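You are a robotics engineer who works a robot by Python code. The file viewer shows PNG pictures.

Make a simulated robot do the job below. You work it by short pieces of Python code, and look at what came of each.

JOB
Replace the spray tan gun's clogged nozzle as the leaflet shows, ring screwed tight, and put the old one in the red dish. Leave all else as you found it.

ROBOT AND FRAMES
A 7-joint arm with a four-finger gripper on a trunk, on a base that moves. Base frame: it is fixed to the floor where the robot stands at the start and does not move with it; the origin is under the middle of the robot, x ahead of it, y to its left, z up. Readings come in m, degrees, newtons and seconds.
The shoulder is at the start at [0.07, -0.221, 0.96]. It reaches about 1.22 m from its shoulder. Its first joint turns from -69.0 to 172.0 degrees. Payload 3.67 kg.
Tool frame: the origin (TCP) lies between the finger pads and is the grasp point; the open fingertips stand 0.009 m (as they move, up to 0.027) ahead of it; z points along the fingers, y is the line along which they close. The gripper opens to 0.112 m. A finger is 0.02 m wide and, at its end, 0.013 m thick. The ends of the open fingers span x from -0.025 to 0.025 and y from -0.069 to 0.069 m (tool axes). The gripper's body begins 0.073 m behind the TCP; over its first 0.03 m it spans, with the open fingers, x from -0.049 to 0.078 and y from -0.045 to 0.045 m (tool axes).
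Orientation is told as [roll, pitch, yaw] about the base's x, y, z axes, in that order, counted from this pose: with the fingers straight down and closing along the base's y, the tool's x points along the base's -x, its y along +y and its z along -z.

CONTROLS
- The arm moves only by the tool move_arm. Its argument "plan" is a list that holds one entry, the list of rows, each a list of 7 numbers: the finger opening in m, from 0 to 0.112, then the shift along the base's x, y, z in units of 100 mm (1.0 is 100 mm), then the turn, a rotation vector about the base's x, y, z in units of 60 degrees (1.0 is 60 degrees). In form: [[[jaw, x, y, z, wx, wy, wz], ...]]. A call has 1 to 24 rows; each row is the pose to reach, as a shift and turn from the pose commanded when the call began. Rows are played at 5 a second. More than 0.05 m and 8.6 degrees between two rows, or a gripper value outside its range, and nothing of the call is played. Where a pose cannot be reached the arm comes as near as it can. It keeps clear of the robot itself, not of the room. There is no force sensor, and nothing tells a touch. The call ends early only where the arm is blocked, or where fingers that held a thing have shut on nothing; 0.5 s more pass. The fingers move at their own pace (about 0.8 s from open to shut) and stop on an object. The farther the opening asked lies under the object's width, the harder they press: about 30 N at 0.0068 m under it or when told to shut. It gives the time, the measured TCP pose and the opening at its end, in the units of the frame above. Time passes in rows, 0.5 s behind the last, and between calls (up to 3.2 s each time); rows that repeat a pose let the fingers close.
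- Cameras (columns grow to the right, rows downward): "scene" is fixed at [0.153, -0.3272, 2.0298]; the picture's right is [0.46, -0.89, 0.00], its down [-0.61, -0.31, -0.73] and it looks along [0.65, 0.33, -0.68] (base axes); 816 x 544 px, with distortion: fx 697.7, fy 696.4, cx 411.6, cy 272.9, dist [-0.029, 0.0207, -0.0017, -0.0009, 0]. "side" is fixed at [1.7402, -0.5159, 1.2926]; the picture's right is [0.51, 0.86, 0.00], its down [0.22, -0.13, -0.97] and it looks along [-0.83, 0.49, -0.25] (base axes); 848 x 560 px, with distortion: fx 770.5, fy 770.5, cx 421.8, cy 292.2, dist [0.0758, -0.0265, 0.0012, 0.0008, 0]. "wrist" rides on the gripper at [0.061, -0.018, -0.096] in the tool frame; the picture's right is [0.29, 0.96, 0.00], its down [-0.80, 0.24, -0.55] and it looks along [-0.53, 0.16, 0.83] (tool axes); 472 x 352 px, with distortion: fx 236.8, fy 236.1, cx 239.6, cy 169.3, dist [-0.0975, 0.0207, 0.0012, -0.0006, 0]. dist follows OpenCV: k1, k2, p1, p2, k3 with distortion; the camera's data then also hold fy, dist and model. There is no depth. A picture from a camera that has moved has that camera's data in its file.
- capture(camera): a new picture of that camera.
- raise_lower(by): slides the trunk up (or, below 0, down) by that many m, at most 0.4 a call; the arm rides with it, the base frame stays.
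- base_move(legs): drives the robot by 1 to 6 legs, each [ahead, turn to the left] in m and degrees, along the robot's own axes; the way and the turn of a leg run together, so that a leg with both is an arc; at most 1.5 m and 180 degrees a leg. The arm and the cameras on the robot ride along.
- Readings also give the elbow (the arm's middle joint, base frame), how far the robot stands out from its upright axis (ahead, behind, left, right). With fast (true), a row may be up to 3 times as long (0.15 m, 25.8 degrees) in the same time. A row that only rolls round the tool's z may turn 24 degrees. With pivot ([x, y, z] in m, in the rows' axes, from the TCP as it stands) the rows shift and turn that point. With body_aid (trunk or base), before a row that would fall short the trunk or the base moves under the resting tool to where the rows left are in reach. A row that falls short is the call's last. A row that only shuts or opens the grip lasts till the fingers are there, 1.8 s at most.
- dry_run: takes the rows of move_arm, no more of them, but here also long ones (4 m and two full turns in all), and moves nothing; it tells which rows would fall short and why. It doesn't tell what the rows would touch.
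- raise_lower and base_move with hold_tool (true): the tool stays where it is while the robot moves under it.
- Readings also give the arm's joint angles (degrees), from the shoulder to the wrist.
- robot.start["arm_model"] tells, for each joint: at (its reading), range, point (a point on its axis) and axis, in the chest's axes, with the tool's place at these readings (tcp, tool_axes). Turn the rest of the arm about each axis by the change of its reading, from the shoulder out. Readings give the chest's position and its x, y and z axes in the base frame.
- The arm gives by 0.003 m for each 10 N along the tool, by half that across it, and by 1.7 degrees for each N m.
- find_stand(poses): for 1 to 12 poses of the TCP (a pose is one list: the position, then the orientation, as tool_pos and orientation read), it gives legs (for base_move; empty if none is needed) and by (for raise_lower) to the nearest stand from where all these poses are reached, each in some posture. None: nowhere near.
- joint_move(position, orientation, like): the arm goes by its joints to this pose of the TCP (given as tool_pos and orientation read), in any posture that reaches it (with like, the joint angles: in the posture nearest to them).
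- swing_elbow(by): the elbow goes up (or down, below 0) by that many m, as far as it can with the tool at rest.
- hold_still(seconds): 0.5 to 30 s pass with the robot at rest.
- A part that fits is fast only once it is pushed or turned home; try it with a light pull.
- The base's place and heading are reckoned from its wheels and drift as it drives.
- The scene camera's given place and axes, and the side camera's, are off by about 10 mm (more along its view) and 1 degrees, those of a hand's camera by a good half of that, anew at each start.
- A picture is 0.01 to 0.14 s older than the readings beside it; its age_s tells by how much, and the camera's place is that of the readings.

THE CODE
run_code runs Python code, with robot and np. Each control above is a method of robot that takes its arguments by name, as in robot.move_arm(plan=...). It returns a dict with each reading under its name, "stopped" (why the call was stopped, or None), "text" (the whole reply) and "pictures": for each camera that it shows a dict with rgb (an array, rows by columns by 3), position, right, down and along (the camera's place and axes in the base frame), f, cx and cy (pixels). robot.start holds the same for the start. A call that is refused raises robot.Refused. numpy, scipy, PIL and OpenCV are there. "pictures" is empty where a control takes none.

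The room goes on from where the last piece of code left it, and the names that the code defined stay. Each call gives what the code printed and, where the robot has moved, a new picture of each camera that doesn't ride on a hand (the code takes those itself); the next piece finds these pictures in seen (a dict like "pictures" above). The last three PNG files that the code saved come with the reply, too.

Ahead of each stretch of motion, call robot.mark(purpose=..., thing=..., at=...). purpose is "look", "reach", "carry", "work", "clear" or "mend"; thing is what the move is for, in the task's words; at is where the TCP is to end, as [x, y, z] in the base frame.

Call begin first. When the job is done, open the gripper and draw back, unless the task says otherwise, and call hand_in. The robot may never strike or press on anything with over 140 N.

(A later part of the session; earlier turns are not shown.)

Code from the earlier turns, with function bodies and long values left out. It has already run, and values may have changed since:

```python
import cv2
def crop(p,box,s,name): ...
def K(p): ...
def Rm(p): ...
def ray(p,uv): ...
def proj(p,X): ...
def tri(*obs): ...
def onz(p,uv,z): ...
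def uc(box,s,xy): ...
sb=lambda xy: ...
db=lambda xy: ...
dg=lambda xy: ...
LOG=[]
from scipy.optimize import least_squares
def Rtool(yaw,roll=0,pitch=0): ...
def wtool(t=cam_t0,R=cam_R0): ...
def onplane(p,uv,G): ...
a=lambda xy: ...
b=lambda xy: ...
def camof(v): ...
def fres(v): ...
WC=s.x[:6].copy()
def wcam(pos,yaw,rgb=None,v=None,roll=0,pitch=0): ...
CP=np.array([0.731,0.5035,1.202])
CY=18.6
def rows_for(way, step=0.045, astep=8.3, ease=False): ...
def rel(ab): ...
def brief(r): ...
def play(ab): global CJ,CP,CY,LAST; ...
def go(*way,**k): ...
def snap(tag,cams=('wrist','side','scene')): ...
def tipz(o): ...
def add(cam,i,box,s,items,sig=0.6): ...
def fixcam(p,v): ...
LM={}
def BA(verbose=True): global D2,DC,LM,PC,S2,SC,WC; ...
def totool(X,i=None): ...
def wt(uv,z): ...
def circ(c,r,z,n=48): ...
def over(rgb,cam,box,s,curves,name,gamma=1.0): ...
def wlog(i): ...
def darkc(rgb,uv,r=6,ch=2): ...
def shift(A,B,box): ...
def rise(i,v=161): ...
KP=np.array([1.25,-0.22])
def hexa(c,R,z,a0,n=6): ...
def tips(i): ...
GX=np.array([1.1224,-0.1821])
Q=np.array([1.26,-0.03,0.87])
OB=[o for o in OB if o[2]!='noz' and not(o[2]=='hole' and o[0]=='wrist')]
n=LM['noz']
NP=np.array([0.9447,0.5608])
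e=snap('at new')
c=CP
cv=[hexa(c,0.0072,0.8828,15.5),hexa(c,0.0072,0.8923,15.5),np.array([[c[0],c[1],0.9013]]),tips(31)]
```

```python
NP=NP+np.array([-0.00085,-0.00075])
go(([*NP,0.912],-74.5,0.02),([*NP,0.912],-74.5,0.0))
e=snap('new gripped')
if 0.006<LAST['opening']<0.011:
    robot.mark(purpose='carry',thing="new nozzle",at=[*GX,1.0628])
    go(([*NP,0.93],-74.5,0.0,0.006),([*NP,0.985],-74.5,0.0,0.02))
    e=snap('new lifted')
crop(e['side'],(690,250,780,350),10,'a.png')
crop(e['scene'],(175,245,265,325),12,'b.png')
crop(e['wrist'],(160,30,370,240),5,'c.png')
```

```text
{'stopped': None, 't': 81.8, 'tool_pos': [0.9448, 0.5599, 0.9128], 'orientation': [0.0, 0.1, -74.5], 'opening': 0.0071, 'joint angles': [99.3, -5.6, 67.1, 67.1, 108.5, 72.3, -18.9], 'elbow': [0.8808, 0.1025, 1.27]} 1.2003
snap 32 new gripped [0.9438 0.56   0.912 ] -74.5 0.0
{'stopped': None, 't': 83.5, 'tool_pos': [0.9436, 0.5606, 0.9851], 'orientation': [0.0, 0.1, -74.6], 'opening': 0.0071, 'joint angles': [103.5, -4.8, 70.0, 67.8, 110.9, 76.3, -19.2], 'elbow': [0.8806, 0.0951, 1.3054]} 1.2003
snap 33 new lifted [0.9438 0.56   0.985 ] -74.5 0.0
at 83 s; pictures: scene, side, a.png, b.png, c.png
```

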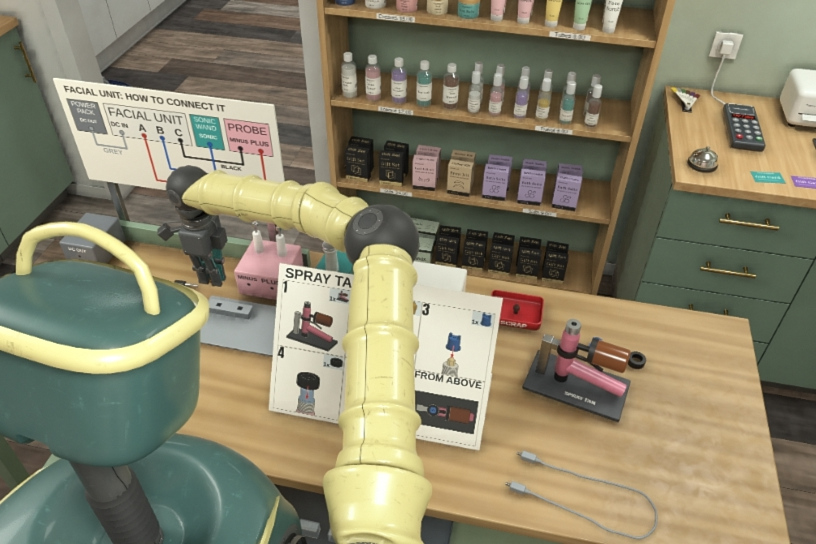

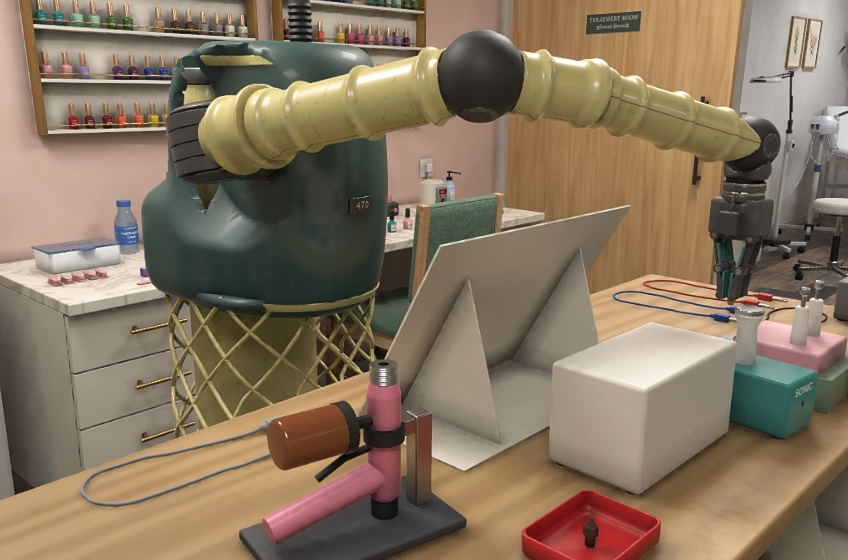

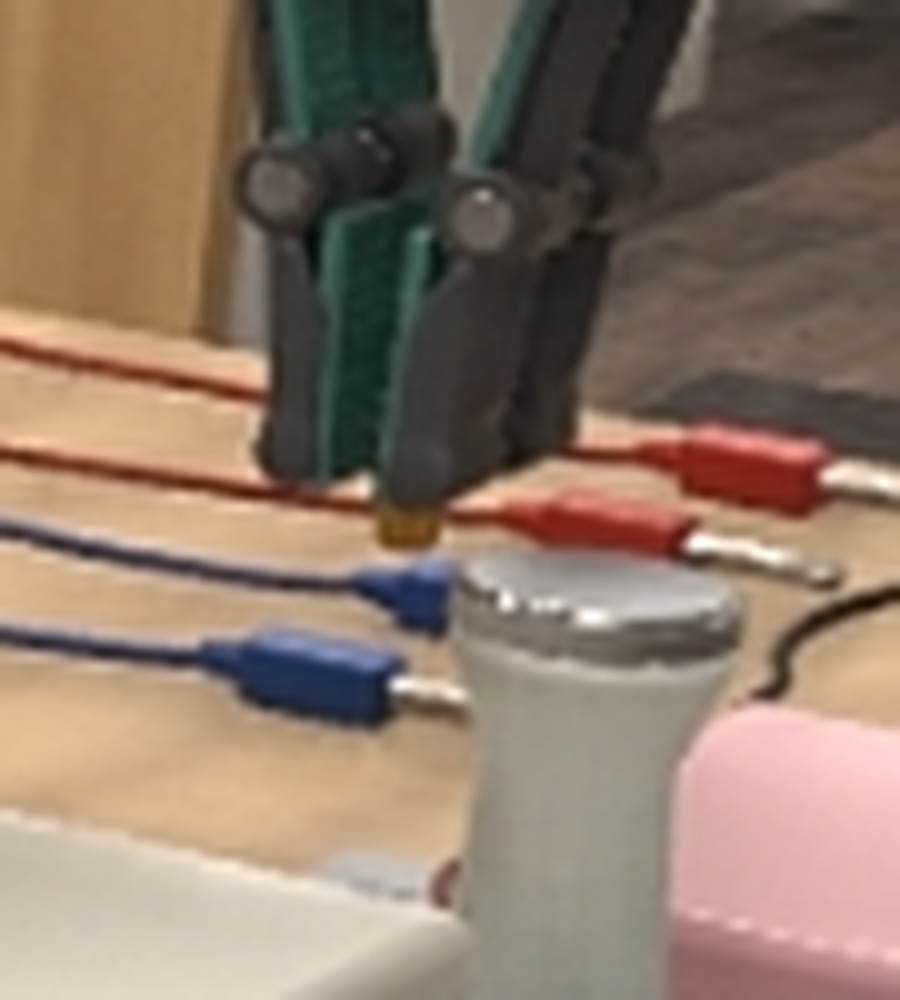

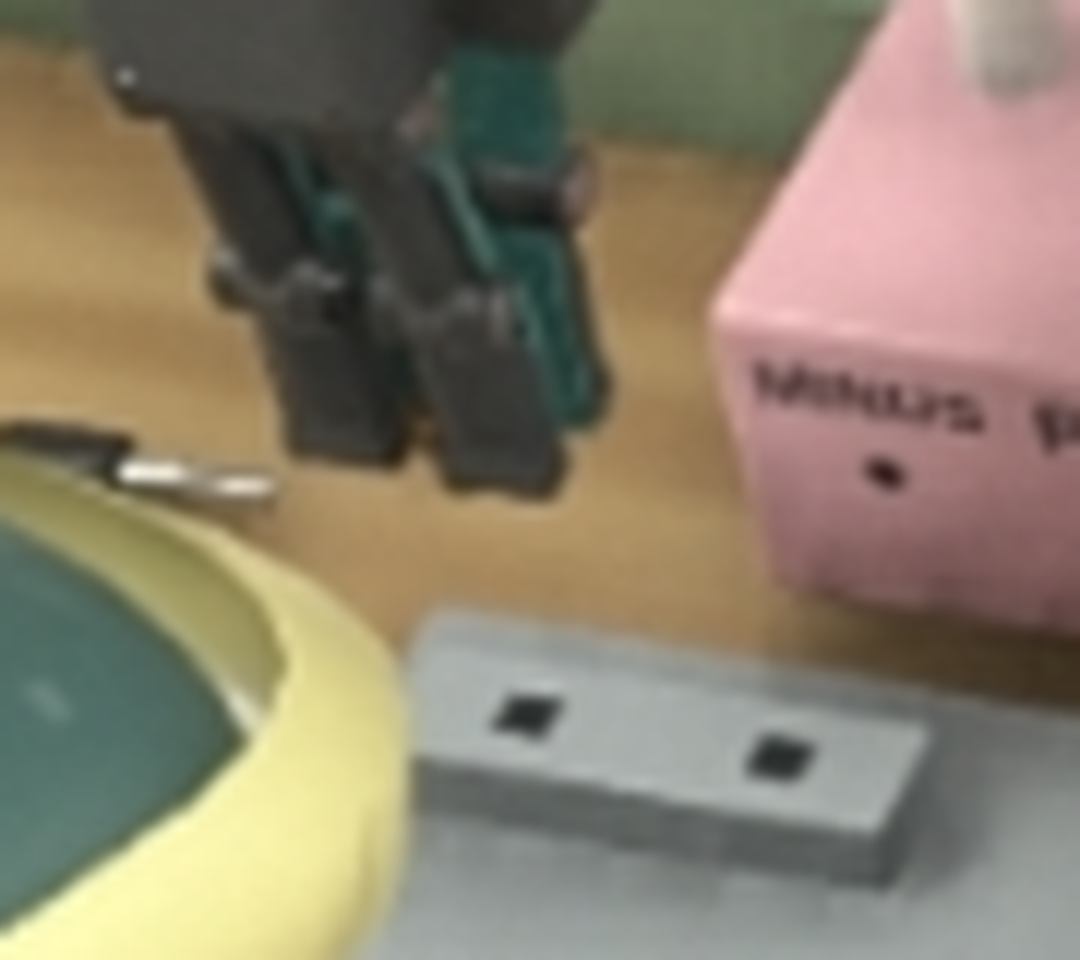

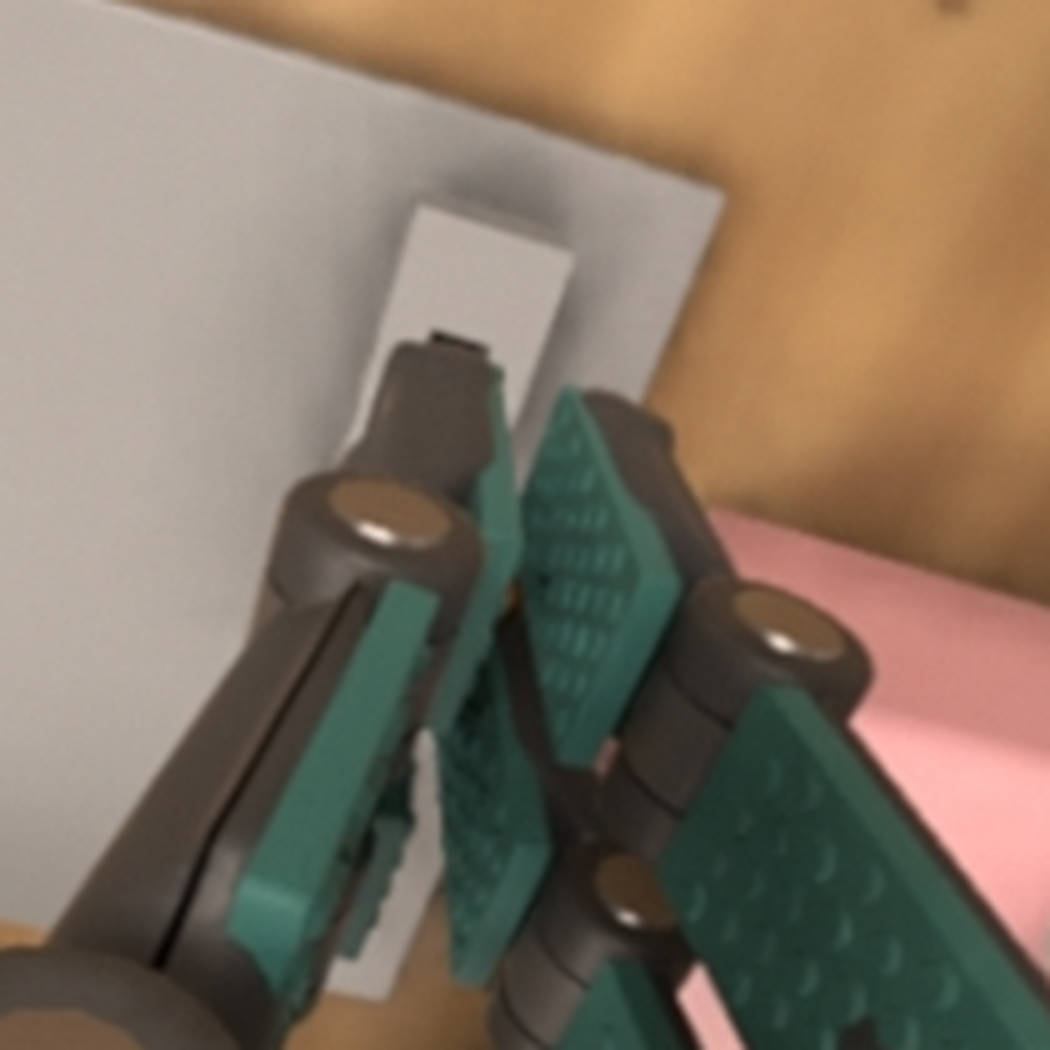

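```python
robot.mark(purpose='carry',thing="new nozzle",at=[*GX,1.079])
go(([0.95,0.55,1.10],-80,0.0),([0.975,0.49,1.18],-88,0.0),([1.02,0.36,1.205],-103,0.0),([1.08,0.08,1.205],-131.5,0.0))
e=snap('new on way'); crop(e['side'],(490,150,580,240),10,'a.png')
go(([1.107,-0.07,1.20],-164,0.0),([1.12,-0.16,1.17],-188,0.0),([*GX,1.12],-208,0.0,0.02),([*GX,1.09],-208,0.0,0.015),([*GX,1.079],-208,0.0,0.0055))
e=snap('new over seat')
crop(e['side'],(350,320,420,390),15,'b.png')
crop(e['wrist'],(160,30,370,240),5,'c.png')
```

```text
{'stopped': None, 't': 88.1, 'tool_pos': [1.0801, 0.0795, 1.2053], 'orientation': [0.0, -0.2, -131.6], 'opening': 0.0071, 'joint angles': [127.4, 41.9, 62.5, 95.3, 116.9, 87.4, 16.2], 'elbow': [0.8441, -0.3404, 1.4328]} 1.1998
snap 34 new on way [1.08  0.08  1.205] -131.5 0.0
{'stopped': None, 't': 92.1, 'tool_pos': [1.1219, -0.1821, 1.0801], 'orientation': [-0.2, -0.1, 151.8], 'opening': 0.0069, 'joint angles': [132.2, 63.2, 46.0, 99.1, 106.9, 82.5, 74.6], 'elbow': [0.7653, -0.5021, 1.3536]} 1.1992
snap 35 new over seat [ 1.1224 -0.1821  1.079 ] -208.0 0.0
at 92 s; pictures: scene, side, a.png, b.png, c.png
```

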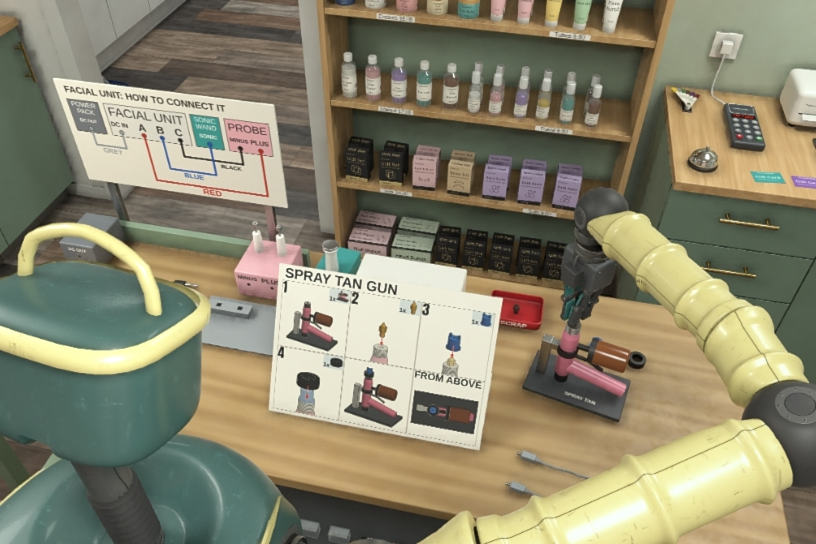

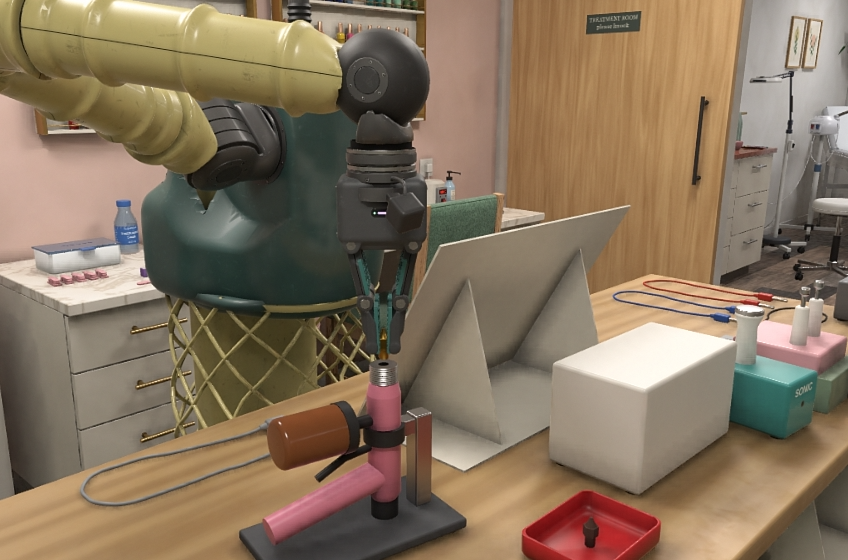

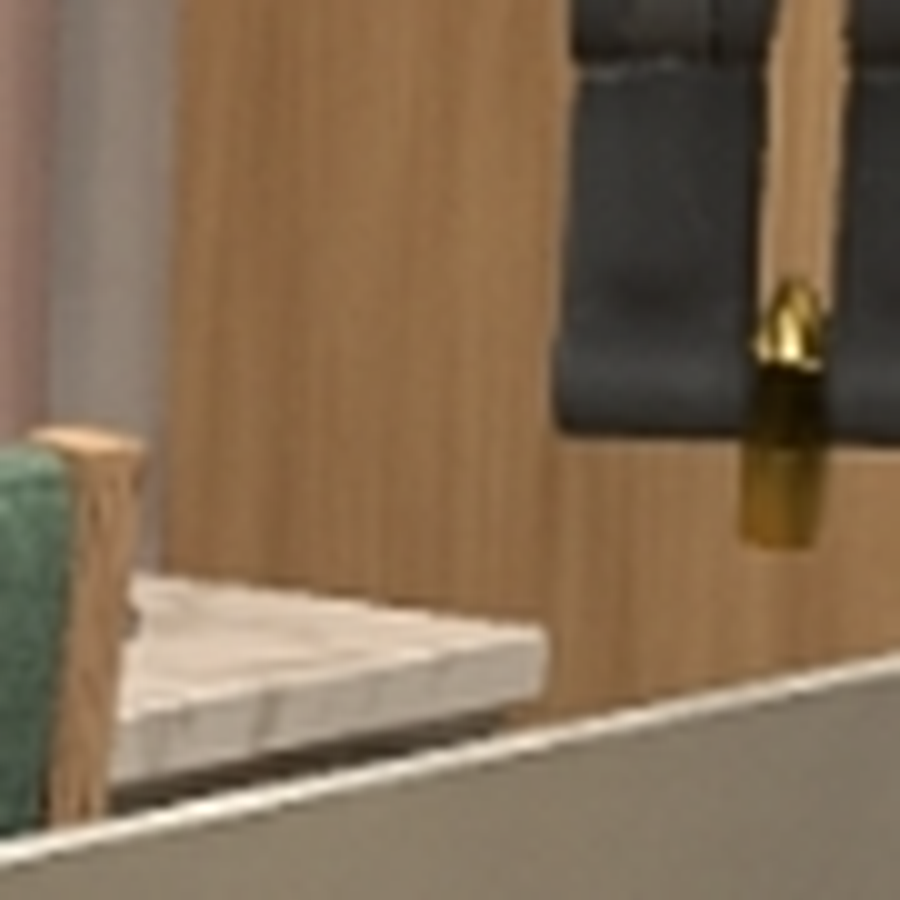

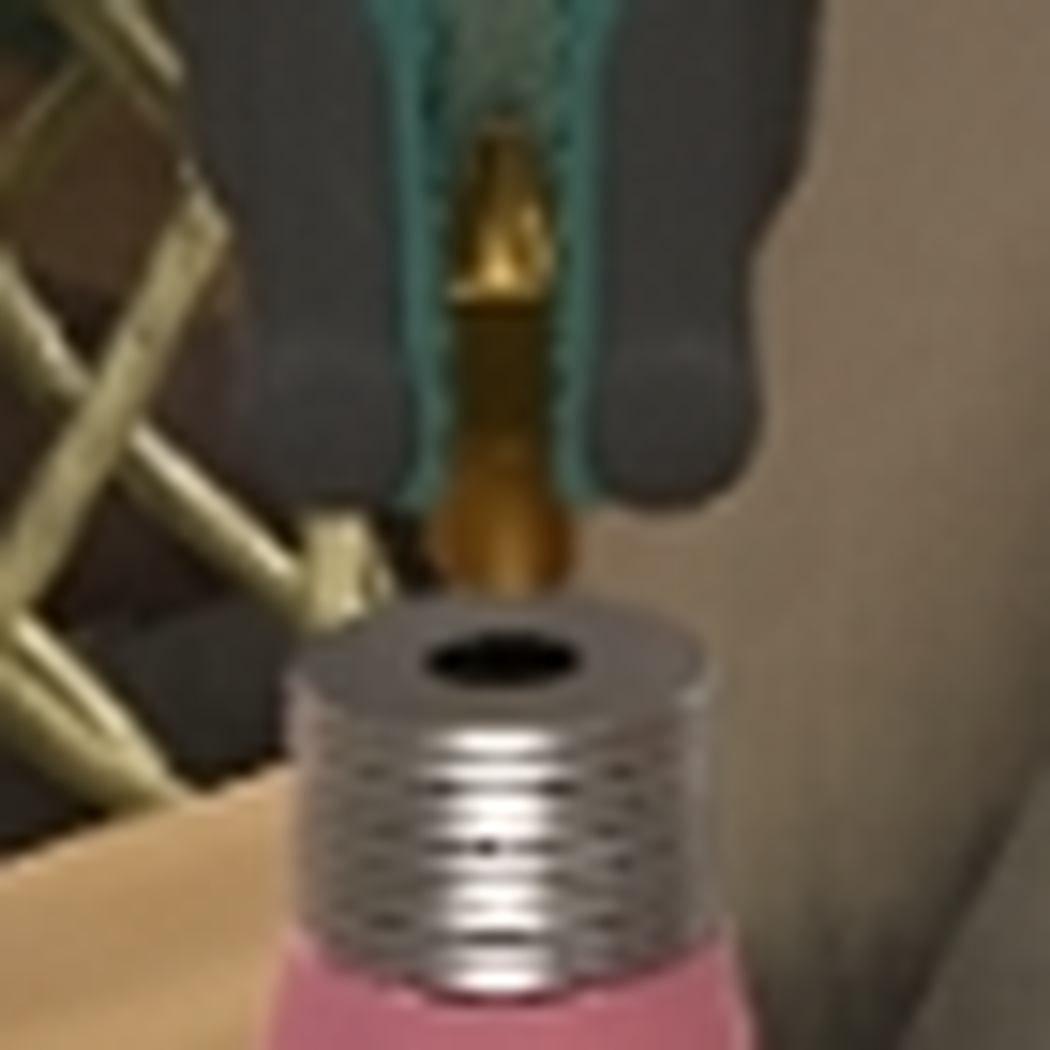

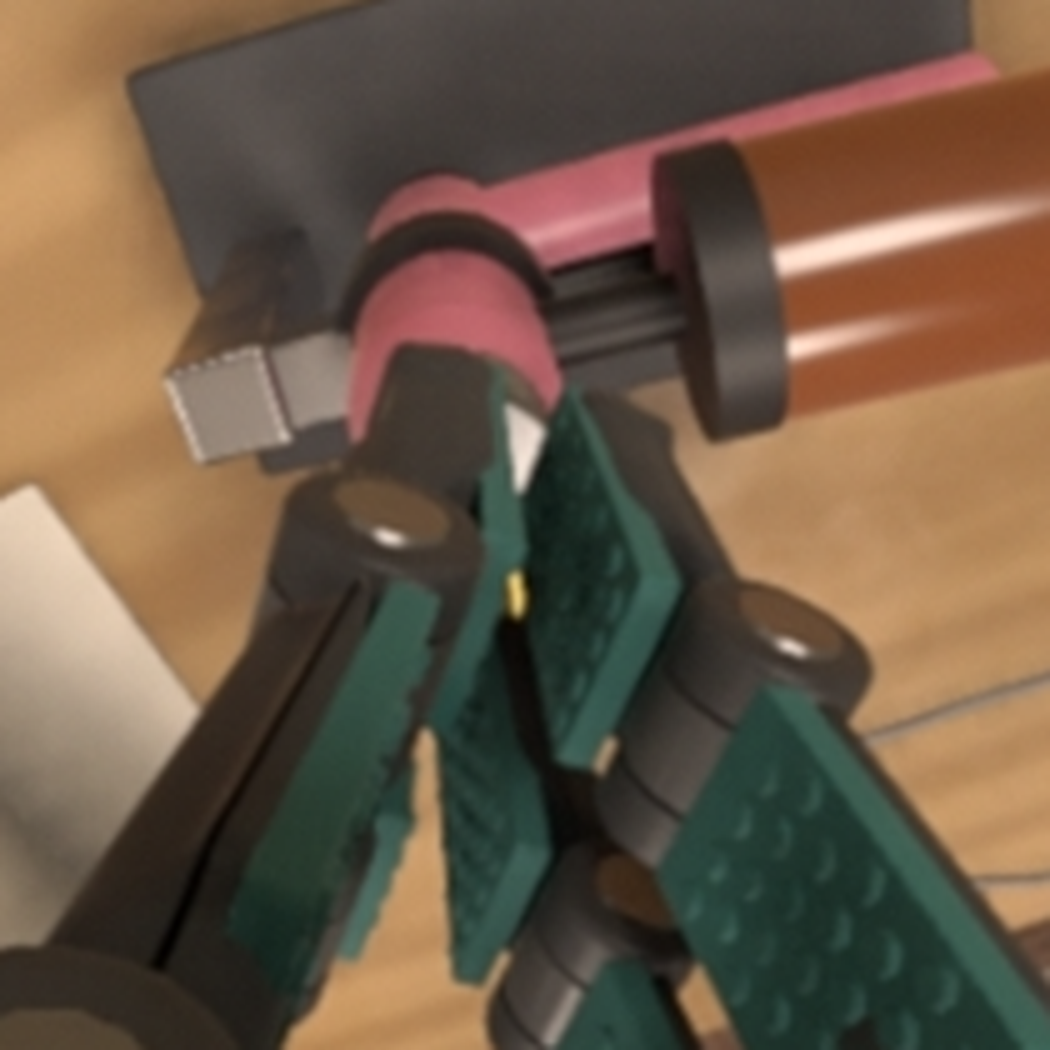

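```python
def handrel(i,j,dz=0.012):
    X=LOG[i]['cmd'][0]+np.array([0,0,dz]); out=[]
    for c,cam,hw,hh in [('side',D2,17,22),('scene',S2,9,13)]:
        u=proj(cam,X); b=(int(u[0]-hw),int(u[1]-hh),int(u[0]+hw),int(u[1]+hh))
        s_,cc=shift(LOG[i][c]['rgb'],LOG[j][c]['rgb'],b); out.append((cam,u+s_)); print(c,s_,cc,end=' ')
    Y,res=tri(*out); print('->',(Y-X)*1000,np.array(res)*1000,'tool',Rtool(CY).T@(Y-X)*1000)
for i,j in [(25,35),(26,35),(27,35),(25,26)]:
    handrel(i,j); handrel(i,j,0.10)
```

```text
side [  -4.2456 -251.4207] 0.465 scene [ 0.7548 -6.0798] 0.958 -> [-145.207    19.3778  205.327 ] [56.0593 56.0593] tool [-137.3075   51.061  -205.327 ]
side [  0.2271 -18.5607] 0.946 scene [ 0.8319 -6.7834] 0.942 -> [-1.7049  1.2088 17.2285] [0.0435 0.0435] tool [ -2.0728  -0.2669 -17.2285]
side [ 0.8308 -2.8125] 0.505 scene [ 0.4398 -5.029 ] 0.94 -> [5.6459 0.3089 5.4839] [2.3614 2.3614] tool [ 4.84   -2.9233 -5.4839]
side [  1.0645 -14.9051] 0.966 scene [ 0.3826 -5.8031] 0.949 -> [-0.8184  1.6407 13.8616] [0.0003 0.0003] tool [ -1.4929  -1.0644 -13.8616]
side [ 312.6712 -116.2324] 0.494 scene [-2.5356  8.607 ] 0.929 -> [129.4453  88.3282  25.8618] [148.835 148.835] tool [  72.8259 -138.76    -25.8618]
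side [-0.1513 23.331 ] 0.974 scene [-3.0268  9.852 ] 0.967 -> [ -1.9038   0.5768 -22.1345] [0.0541 0.0541] tool [-1.9517  0.3845 22.1345]
side [-0.4609 -2.8003] 0.826 scene [ 0.4174 -1.1237] 0.941 -> [ 0.0095 -0.4069  2.9847] [0.108 0.108] tool [ 0.1994  0.3548 -2.9847]
side [-0.8266 -3.6539] 0.971 scene [ 0.39   -0.8948] 0.94 -> [-1.0775 -0.4232  3.3017] [0.1189 0.1189] tool [-0.7527  0.8795 -3.3017]
at 92 s; pictures: none, as the robot has not moved
```

```python
from scipy.ndimage import map_coordinates, gaussian_filter1d
def track(A,B,mask_pts,g):
    a=A.astype(float);b=B.astype(float); u=mask_pts
    va=np.stack([a[u[:,1],u[:,0],k] for k in range(3)],1)
    def f(s):
        vb=np.stack([map_coordinates(b[:,:,k],[u[:,1]+s[1],u[:,0]+s[0]],order=1) for k in range(3)],1); return (vb*s[2]-va).ravel()
    s=least_squares(f,[*g,1.],loss='soft_l1',f_scale=10,diff_step=None); return s.x[:2],np.sqrt(np.mean(s.fun**2))
def handrel(i,j,z0=-0.02,z1=0.026,hy=0.017,hx=0.025):
    c=LOG[i]['cmd']; Rt=Rtool(c[1]); B=np.array([c[0]+Rt@[x,y,z] for x in(-hx,hx) for y in(-hy,hy) for z in(z0,z1)]); X=B.mean(0); dX=LOG[j]['cmd'][0]-c[0]; out=[]
    for cn,cam in [('side',D2),('scene',S2)]:
        m=np.zeros(LOG[i][cn]['rgb'].shape[:2],np.uint8); cv2.fillConvexPoly(m,cv2.convexHull(np.round(proj(cam,B)).astype(np.int32)),1)
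        if cn=='side': m=cv2.erode(m,np.ones((5,5)))
        pts=np.argwhere(m)[:,::-1]; u=proj(cam,X)
        bl=lambda im:cv2.GaussianBlur(im.astype(np.float32),(0,0),0.7)
        s_,rm=track(bl(LOG[i][cn]['rgb']),bl(LOG[j][cn]['rgb']),pts,proj(cam,X+dX)-u); out.append((cam,u+s_)); print(cn,s_.round(2),round(rm,1),end=' ')
    Y,res=tri(*out); print('->',((Y-X)*1000).round(2),round(res[0]*1000,2),'tool',(Rt.T@(Y-X)*1000).round(2)); return Y-X
for i,j in [(25,35),(26,35),(27,35),(25,26),(25,27)]:
    print(i,j,end=' '); handrel(i,j)
def edge_r(i,ztool,r0,angs,fn,wd=0.003):
    q=camof(WC); im=fn(LOG[i]['wrist']['rgb'].astype(float)); out=[]
    for a_ in angs:
        rr=np.linspace(r0-wd,r0+wd,121); X=np.c_[rr*np.cos(np.radians(a_)),rr*np.sin(np.radians(a_)),np.full(121,ztool)]; u=proj(q,X)
        v=map_coordinates(im,[u[:,1],u[:,0]],order=3); g_=np.abs(gaussian_filter1d(v,4,order=1)); out.append(rr[np.argmax(g_)])
    return (np.array(out)*1000).round(2)
for i,z in [(25,1.0628),(26,1.066),(27,1.1015),(35,1.0798)]:
    print(i,'clamp',edge_r(i,z-0.9735,0.0168,[-50,-35,-20,0,20],lambda a:a[:,:,0]),'threadbot',edge_r(i,z-1.017,0.0138,[20,28,36],lambda a:a[:,:,0]-a[:,:,1]),'top',edge_r(i,z-1.034,0.013,[20,28,36],lambda a:a[:,:,2]))
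```

```text
25 35 side [ -0.05 -17.21] 16.3 scene [ 0.79 -5.86] 8.4 -> [-1.78  0.94 16.93] 0.03 tool [ -2.01   0.01 -16.93]
26 35 side [  0.64 -13.58] 15.6 scene [ 0.61 -5.1 ] 8.0 -> [-0.51  1.05 13.57] 0.02 tool [ -0.94  -0.69 -13.57]
27 35 side [-0.37 20.68] 16.1 scene [-2.45  8.3 ] 11.8 -> [ -1.34   0.23 -21.15] 0.11 tool [-1.29  0.42 21.15]
25 26 side [-0.62 -3.23] 7.2 scene [ 0.24 -0.87] 3.7 -> [-0.83 -0.25  3.14] 0.0 tool [-0.61  0.61 -3.14]
25 27 side [  0.42 -37.58] 15.4 scene [  3.39 -14.66] 9.7 -> [ 0.57  0.51 38.2 ] 0.11 tool [  0.26  -0.72 -38.2 ]
25 clamp [17.35 17.5  17.7  17.45 17.6 ] threadbot [13.5  13.55 15.05] top [10.45 10.2  15.25]
26 clamp [17.95 18.15 18.25 18.1  17.8 ] threadbot [13.8  13.7  15.85] top [10.55 10.2  14.1 ]
27 clamp [16.5  16.8  16.9  17.25 17.65] threadbot [13.4  13.65 13.75] top [13.2  13.05 13.3 ]
35 clamp [17.95 18.4  18.85 19.05 18.95] threadbot [14.95 14.95 14.8 ] top [14.5  14.6  13.85]
at 92 s; pictures: none, as the robot has not moved
```

```python
GI=GX+np.array([0.001,-0.0006])
robot.mark(purpose='carry',thing="new nozzle",at=[*GI,1.062])
go(([*GI,1.0755],-208,0.0,0.002))
e=snap('new at mouth')
for i in (25,26): print(i,end=' '); d_=handrel(i,36)
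z=1.066+d_[2]; i=36
print(z,'clamp',edge_r(i,z-0.9735,0.0168,[-50,-35,-20,0,20],lambda a:a[:,:,0]),'threadbot',edge_r(i,z-1.017,0.0138,[20,28,36],lambda a:a[:,:,0]-a[:,:,1]),'top',edge_r(i,z-1.034,0.013,[20,28,36],lambda a:a[:,:,2]))
crop(e['side'],(350,320,420,390),15,'b.png')
```

```text
{'stopped': None, 't': 93.0, 'tool_pos': [1.1227, -0.1821, 1.0747], 'orientation': [-0.2, -0.1, 151.8], 'opening': 0.0069, 'joint angles': [132.0, 63.2, 45.9, 99.0, 106.8, 82.2, 74.5], 'elbow': [0.7673, -0.503, 1.3541]} 1.1992
snap 36 new at mouth [ 1.1234 -0.1827  1.0755] -208.0 0.0
25 side [ -0.45 -13.27] 15.1 scene [ 1.12 -4.71] 8.0 -> [-0.75 -0.05 13.38] 0.01 tool [ -0.64   0.39 -13.38]
26 side [ 0.18 -9.62] 14.3 scene [ 0.9  -3.84] 7.4 -> [0.32 0.09 9.92] 0.02 tool [ 0.24 -0.23 -9.92]
1.0759226271270705 clamp [17.75 17.85 18.   17.8  17.75] threadbot [13.75 13.8  13.8 ] top [13.4  13.35 12.65]
at 93 s; pictures: scene, side, b.png
```

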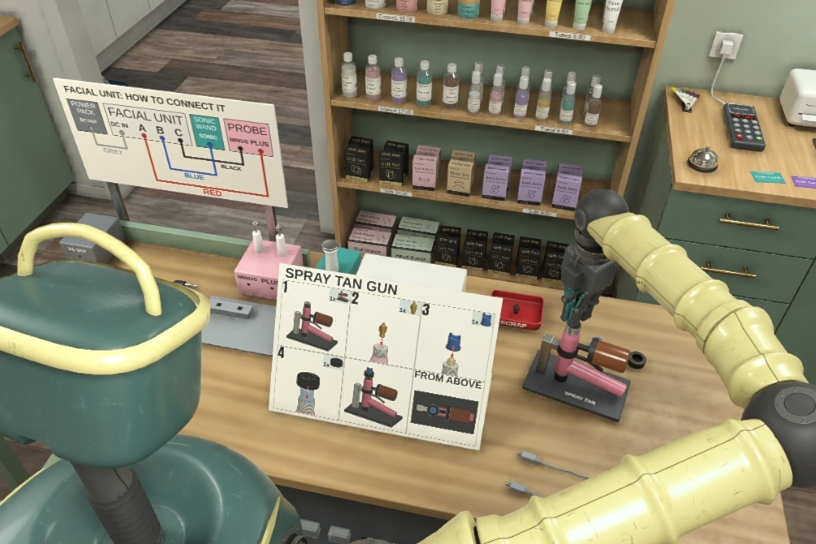

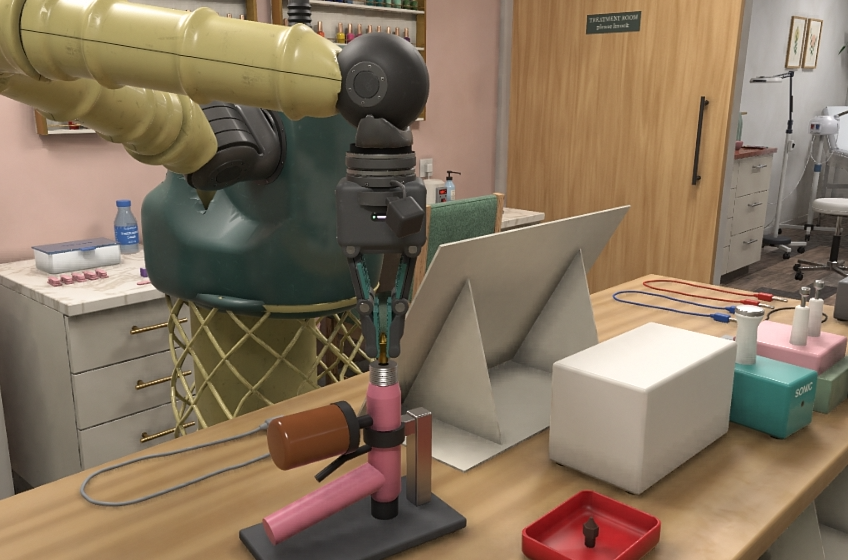

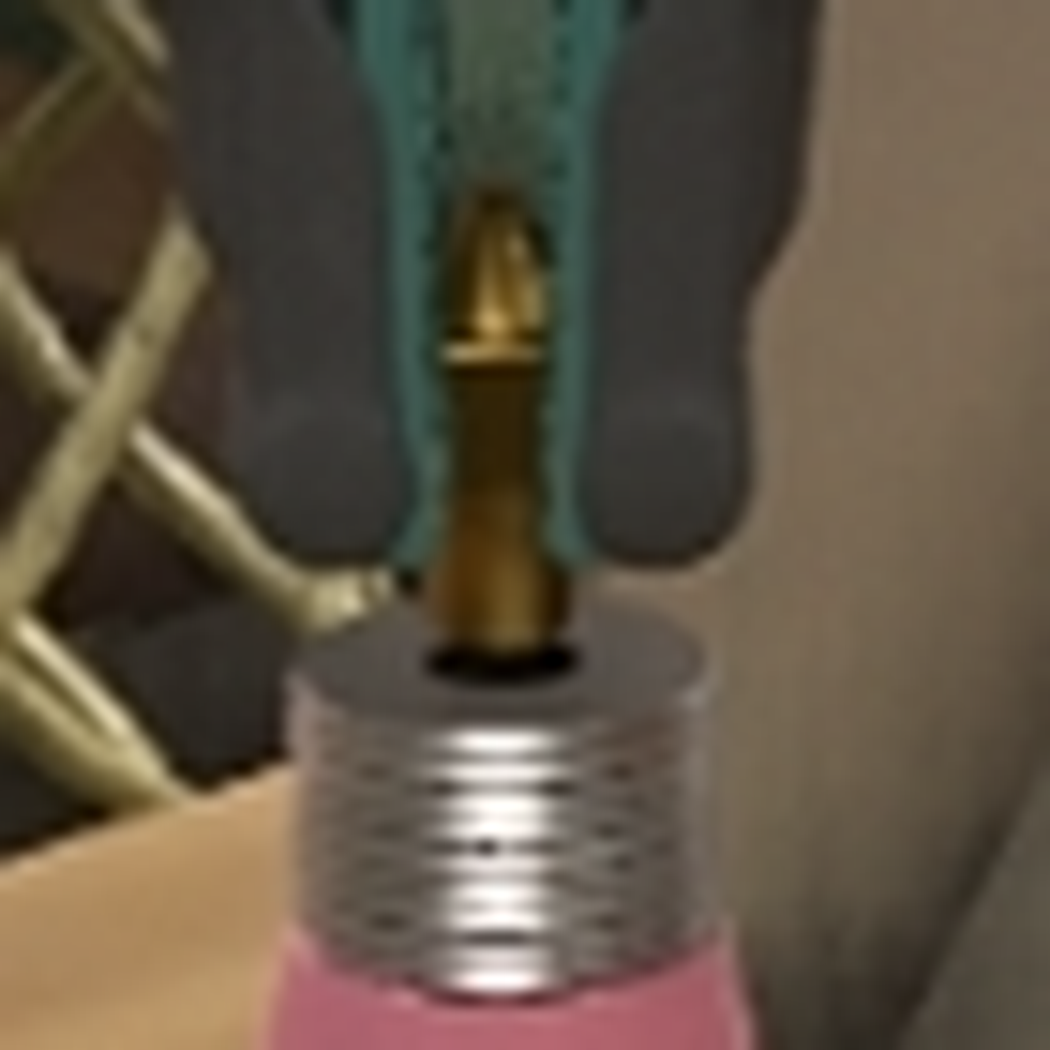

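```python
GI=GI+np.array([0.0003,0.0001])
robot.mark(purpose='work',thing="new nozzle",at=[*GI,1.06])
go(([*GI,1.0695],-208,0.0,0.002))
e=snap('new half'); d_=handrel(25,37); crop(e['side'],(350,320,420,390),12,'a.png')
if d_[2]<0.009:
    go(([*GI,1.06],-208,0.0,0.0025))
    e=snap('new home'); d_=handrel(25,38); crop(e['side'],(350,320,420,390),12,'b.png'); crop(LOG[25]['side'],(350,320,420,390),12,'c.png')
```

```text
{'stopped': None, 't': 94.2, 'tool_pos': [1.1239, -0.1818, 1.07], 'orientation': [-0.2, -0.1, 151.8], 'opening': 0.0069, 'joint angles': [131.6, 63.2, 45.7, 99.0, 106.6, 81.7, 74.4], 'elbow': [0.7699, -0.5017, 1.3516]} 1.1992
snap 37 new half [ 1.1237 -0.1826  1.0695] -208.0 0.0
side [-0.14 -6.83] 12.6 scene [ 0.75 -2.76] 6.0 -> [ 0.27 -0.19  7.16] 0.09 tool [ 0.33  0.04 -7.16]
{'stopped': None, 't': 95.1, 'tool_pos': [1.1232, -0.1817, 1.0617], 'orientation': [-0.2, 0.0, 151.8], 'opening': 0.0069, 'joint angles': [131.1, 63.2, 45.4, 99.2, 106.3, 80.9, 74.6], 'elbow': [0.7683, -0.4992, 1.348]} 1.1992
snap 38 new home [ 1.1237 -0.1826  1.06  ] -208.0 0.0
side [0.56 0.35] 9.4 scene [-0.32  0.13] 3.3 -> [-0.09  0.51 -0.5 ] 0.12 tool [-0.32 -0.4   0.5 ]
at 95 s; pictures: scene, side, a.png, b.png, c.png
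```

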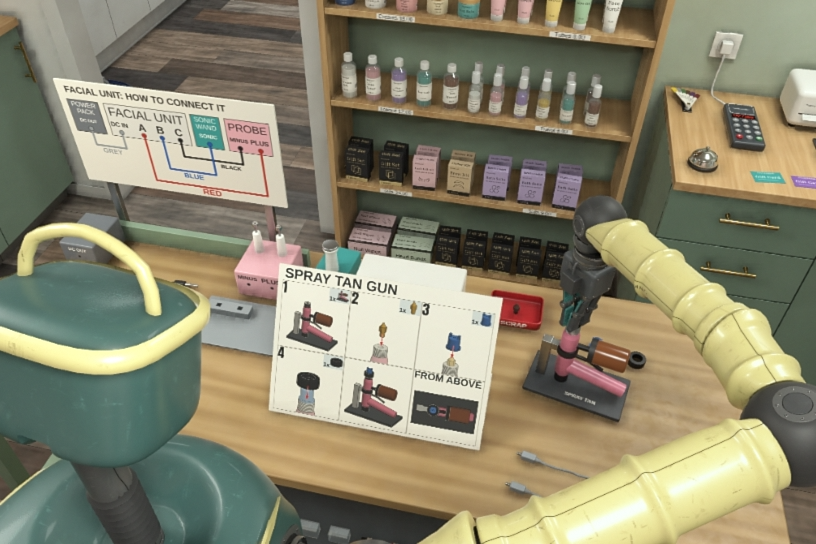

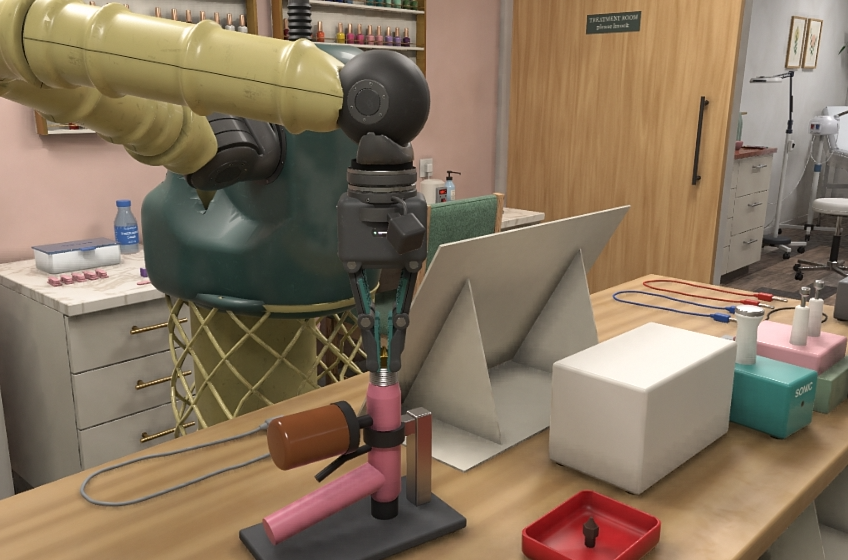

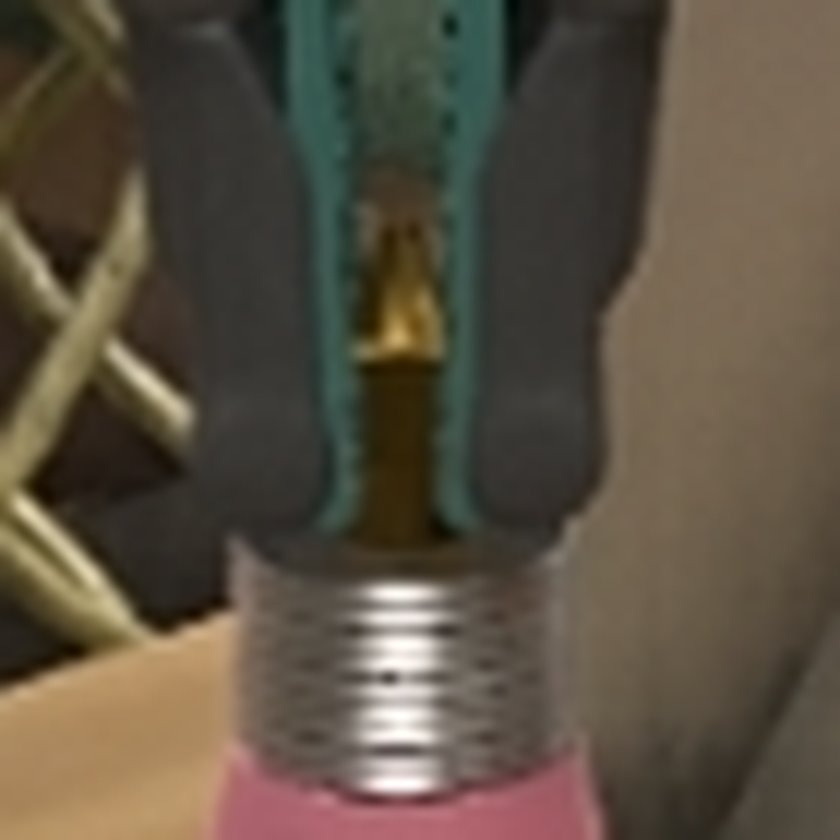

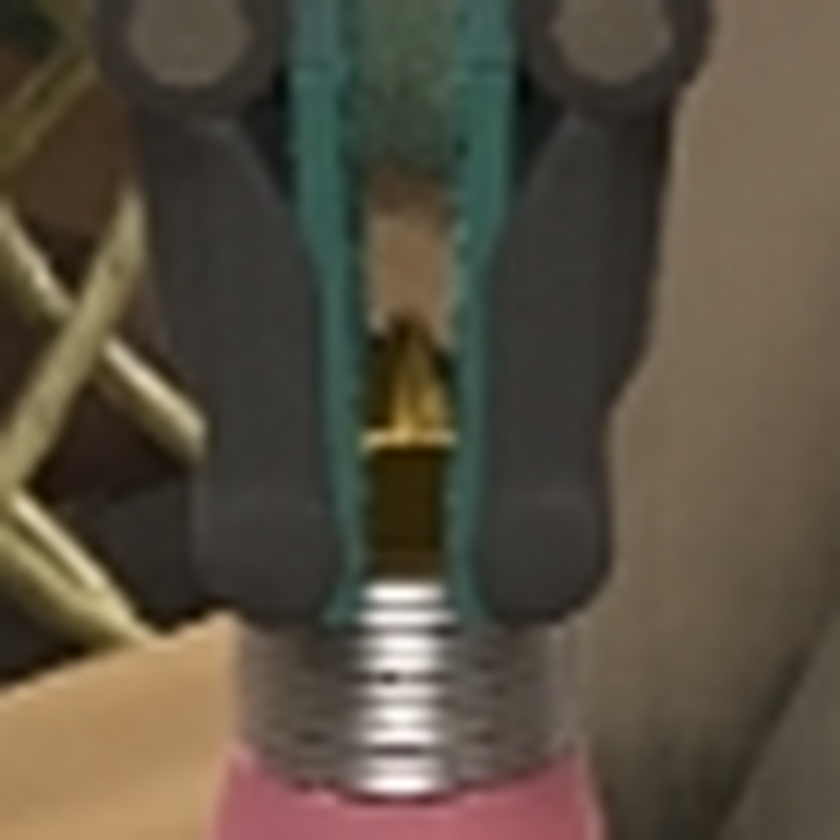

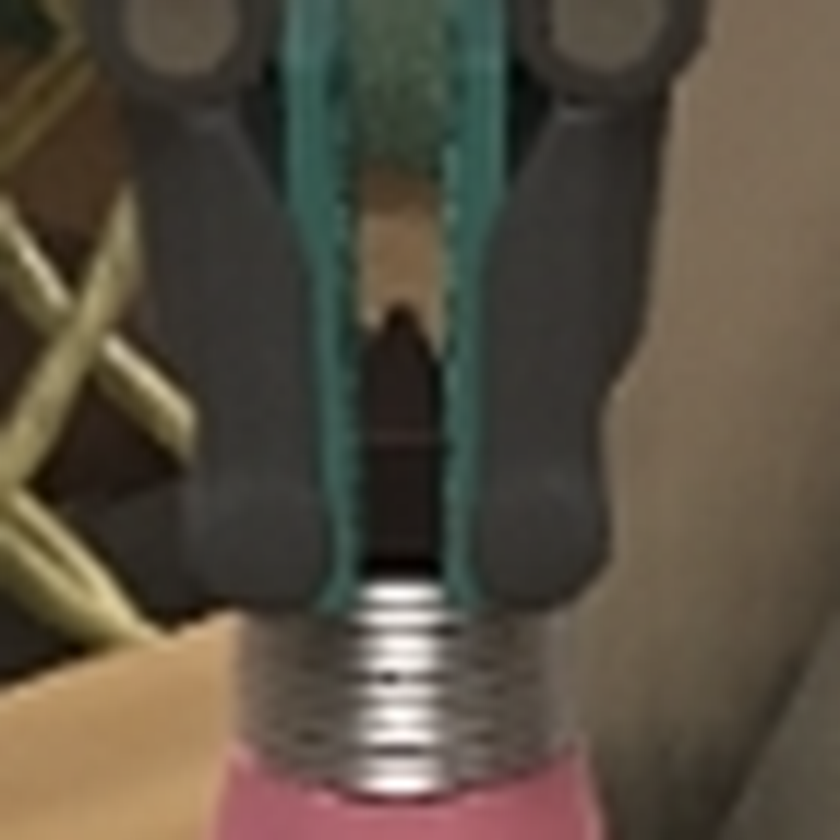

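```python
robot.mark(purpose='clear',thing="new nozzle",at=[*GX,1.10])
GJ=GI+np.array([-0.0003,-0.0003])
go(([*GJ,1.0622],-208,0.03),([*GJ,1.0622],-208,0.034),([*GJ,1.10],-208,0.04,0.02))
e=snap('new left'); crop(e['side'],(350,320,420,390),12,'a.png')
robot.mark(purpose='reach',thing="air cap",at=[*KP,0.8915])
go(([1.15,-0.19,1.112],-208,0.04),([1.205,-0.207,1.095],-208,0.04),([1.243,-0.218,1.045],-208,0.04),([*KP,0.98],-208,0.04),([*KP,0.92],-208,0.04,0.03),([*KP,0.8915],-208,0.04,0.0145))
e=snap('at cap 2')
u=darkc(e['wrist']['rgb'],(253,156)); print(u,wt(u,0.0097),wt((253.22,155.95),0.0097))
crop(e['wrist'],(160,30,370,240),5,'b.png')
crop(LOG[39]['wrist'],(200,60,310,170),8,'c.png')
```

```text
{'stopped': None, 't': 96.6, 'tool_pos': [1.1235, -0.1819, 1.1008], 'orientation': [-0.3, -0.1, 151.8], 'opening': 0.0401, 'joint angles': [133.8, 62.9, 46.2, 98.5, 107.9, 84.0, 74.1], 'elbow': [0.7614, -0.5041, 1.3604]} 1.1991
snap 39 new left [ 1.1234 -0.1829  1.1   ] -208.0 0.04
{'stopped': None, 't': 99.2, 'tool_pos': [1.2511, -0.2204, 0.8901], 'orientation': [-0.2, -0.1, 151.8], 'opening': 0.0401, 'joint angles': [110.3, 54.2, 45.7, 75.9, 109.7, 67.0, 59.9], 'elbow': [0.8529, -0.425, 1.2891]} 1.1994
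snap 40 at cap 2 [ 1.25   -0.22    0.8915] -208.0 0.04
[253.8389 159.2986] [-0.0021  0.0007  0.0097] [-0.0001 -0.0003  0.0097]
at 99 s; pictures: scene, side, a.png, b.png, c.png
```

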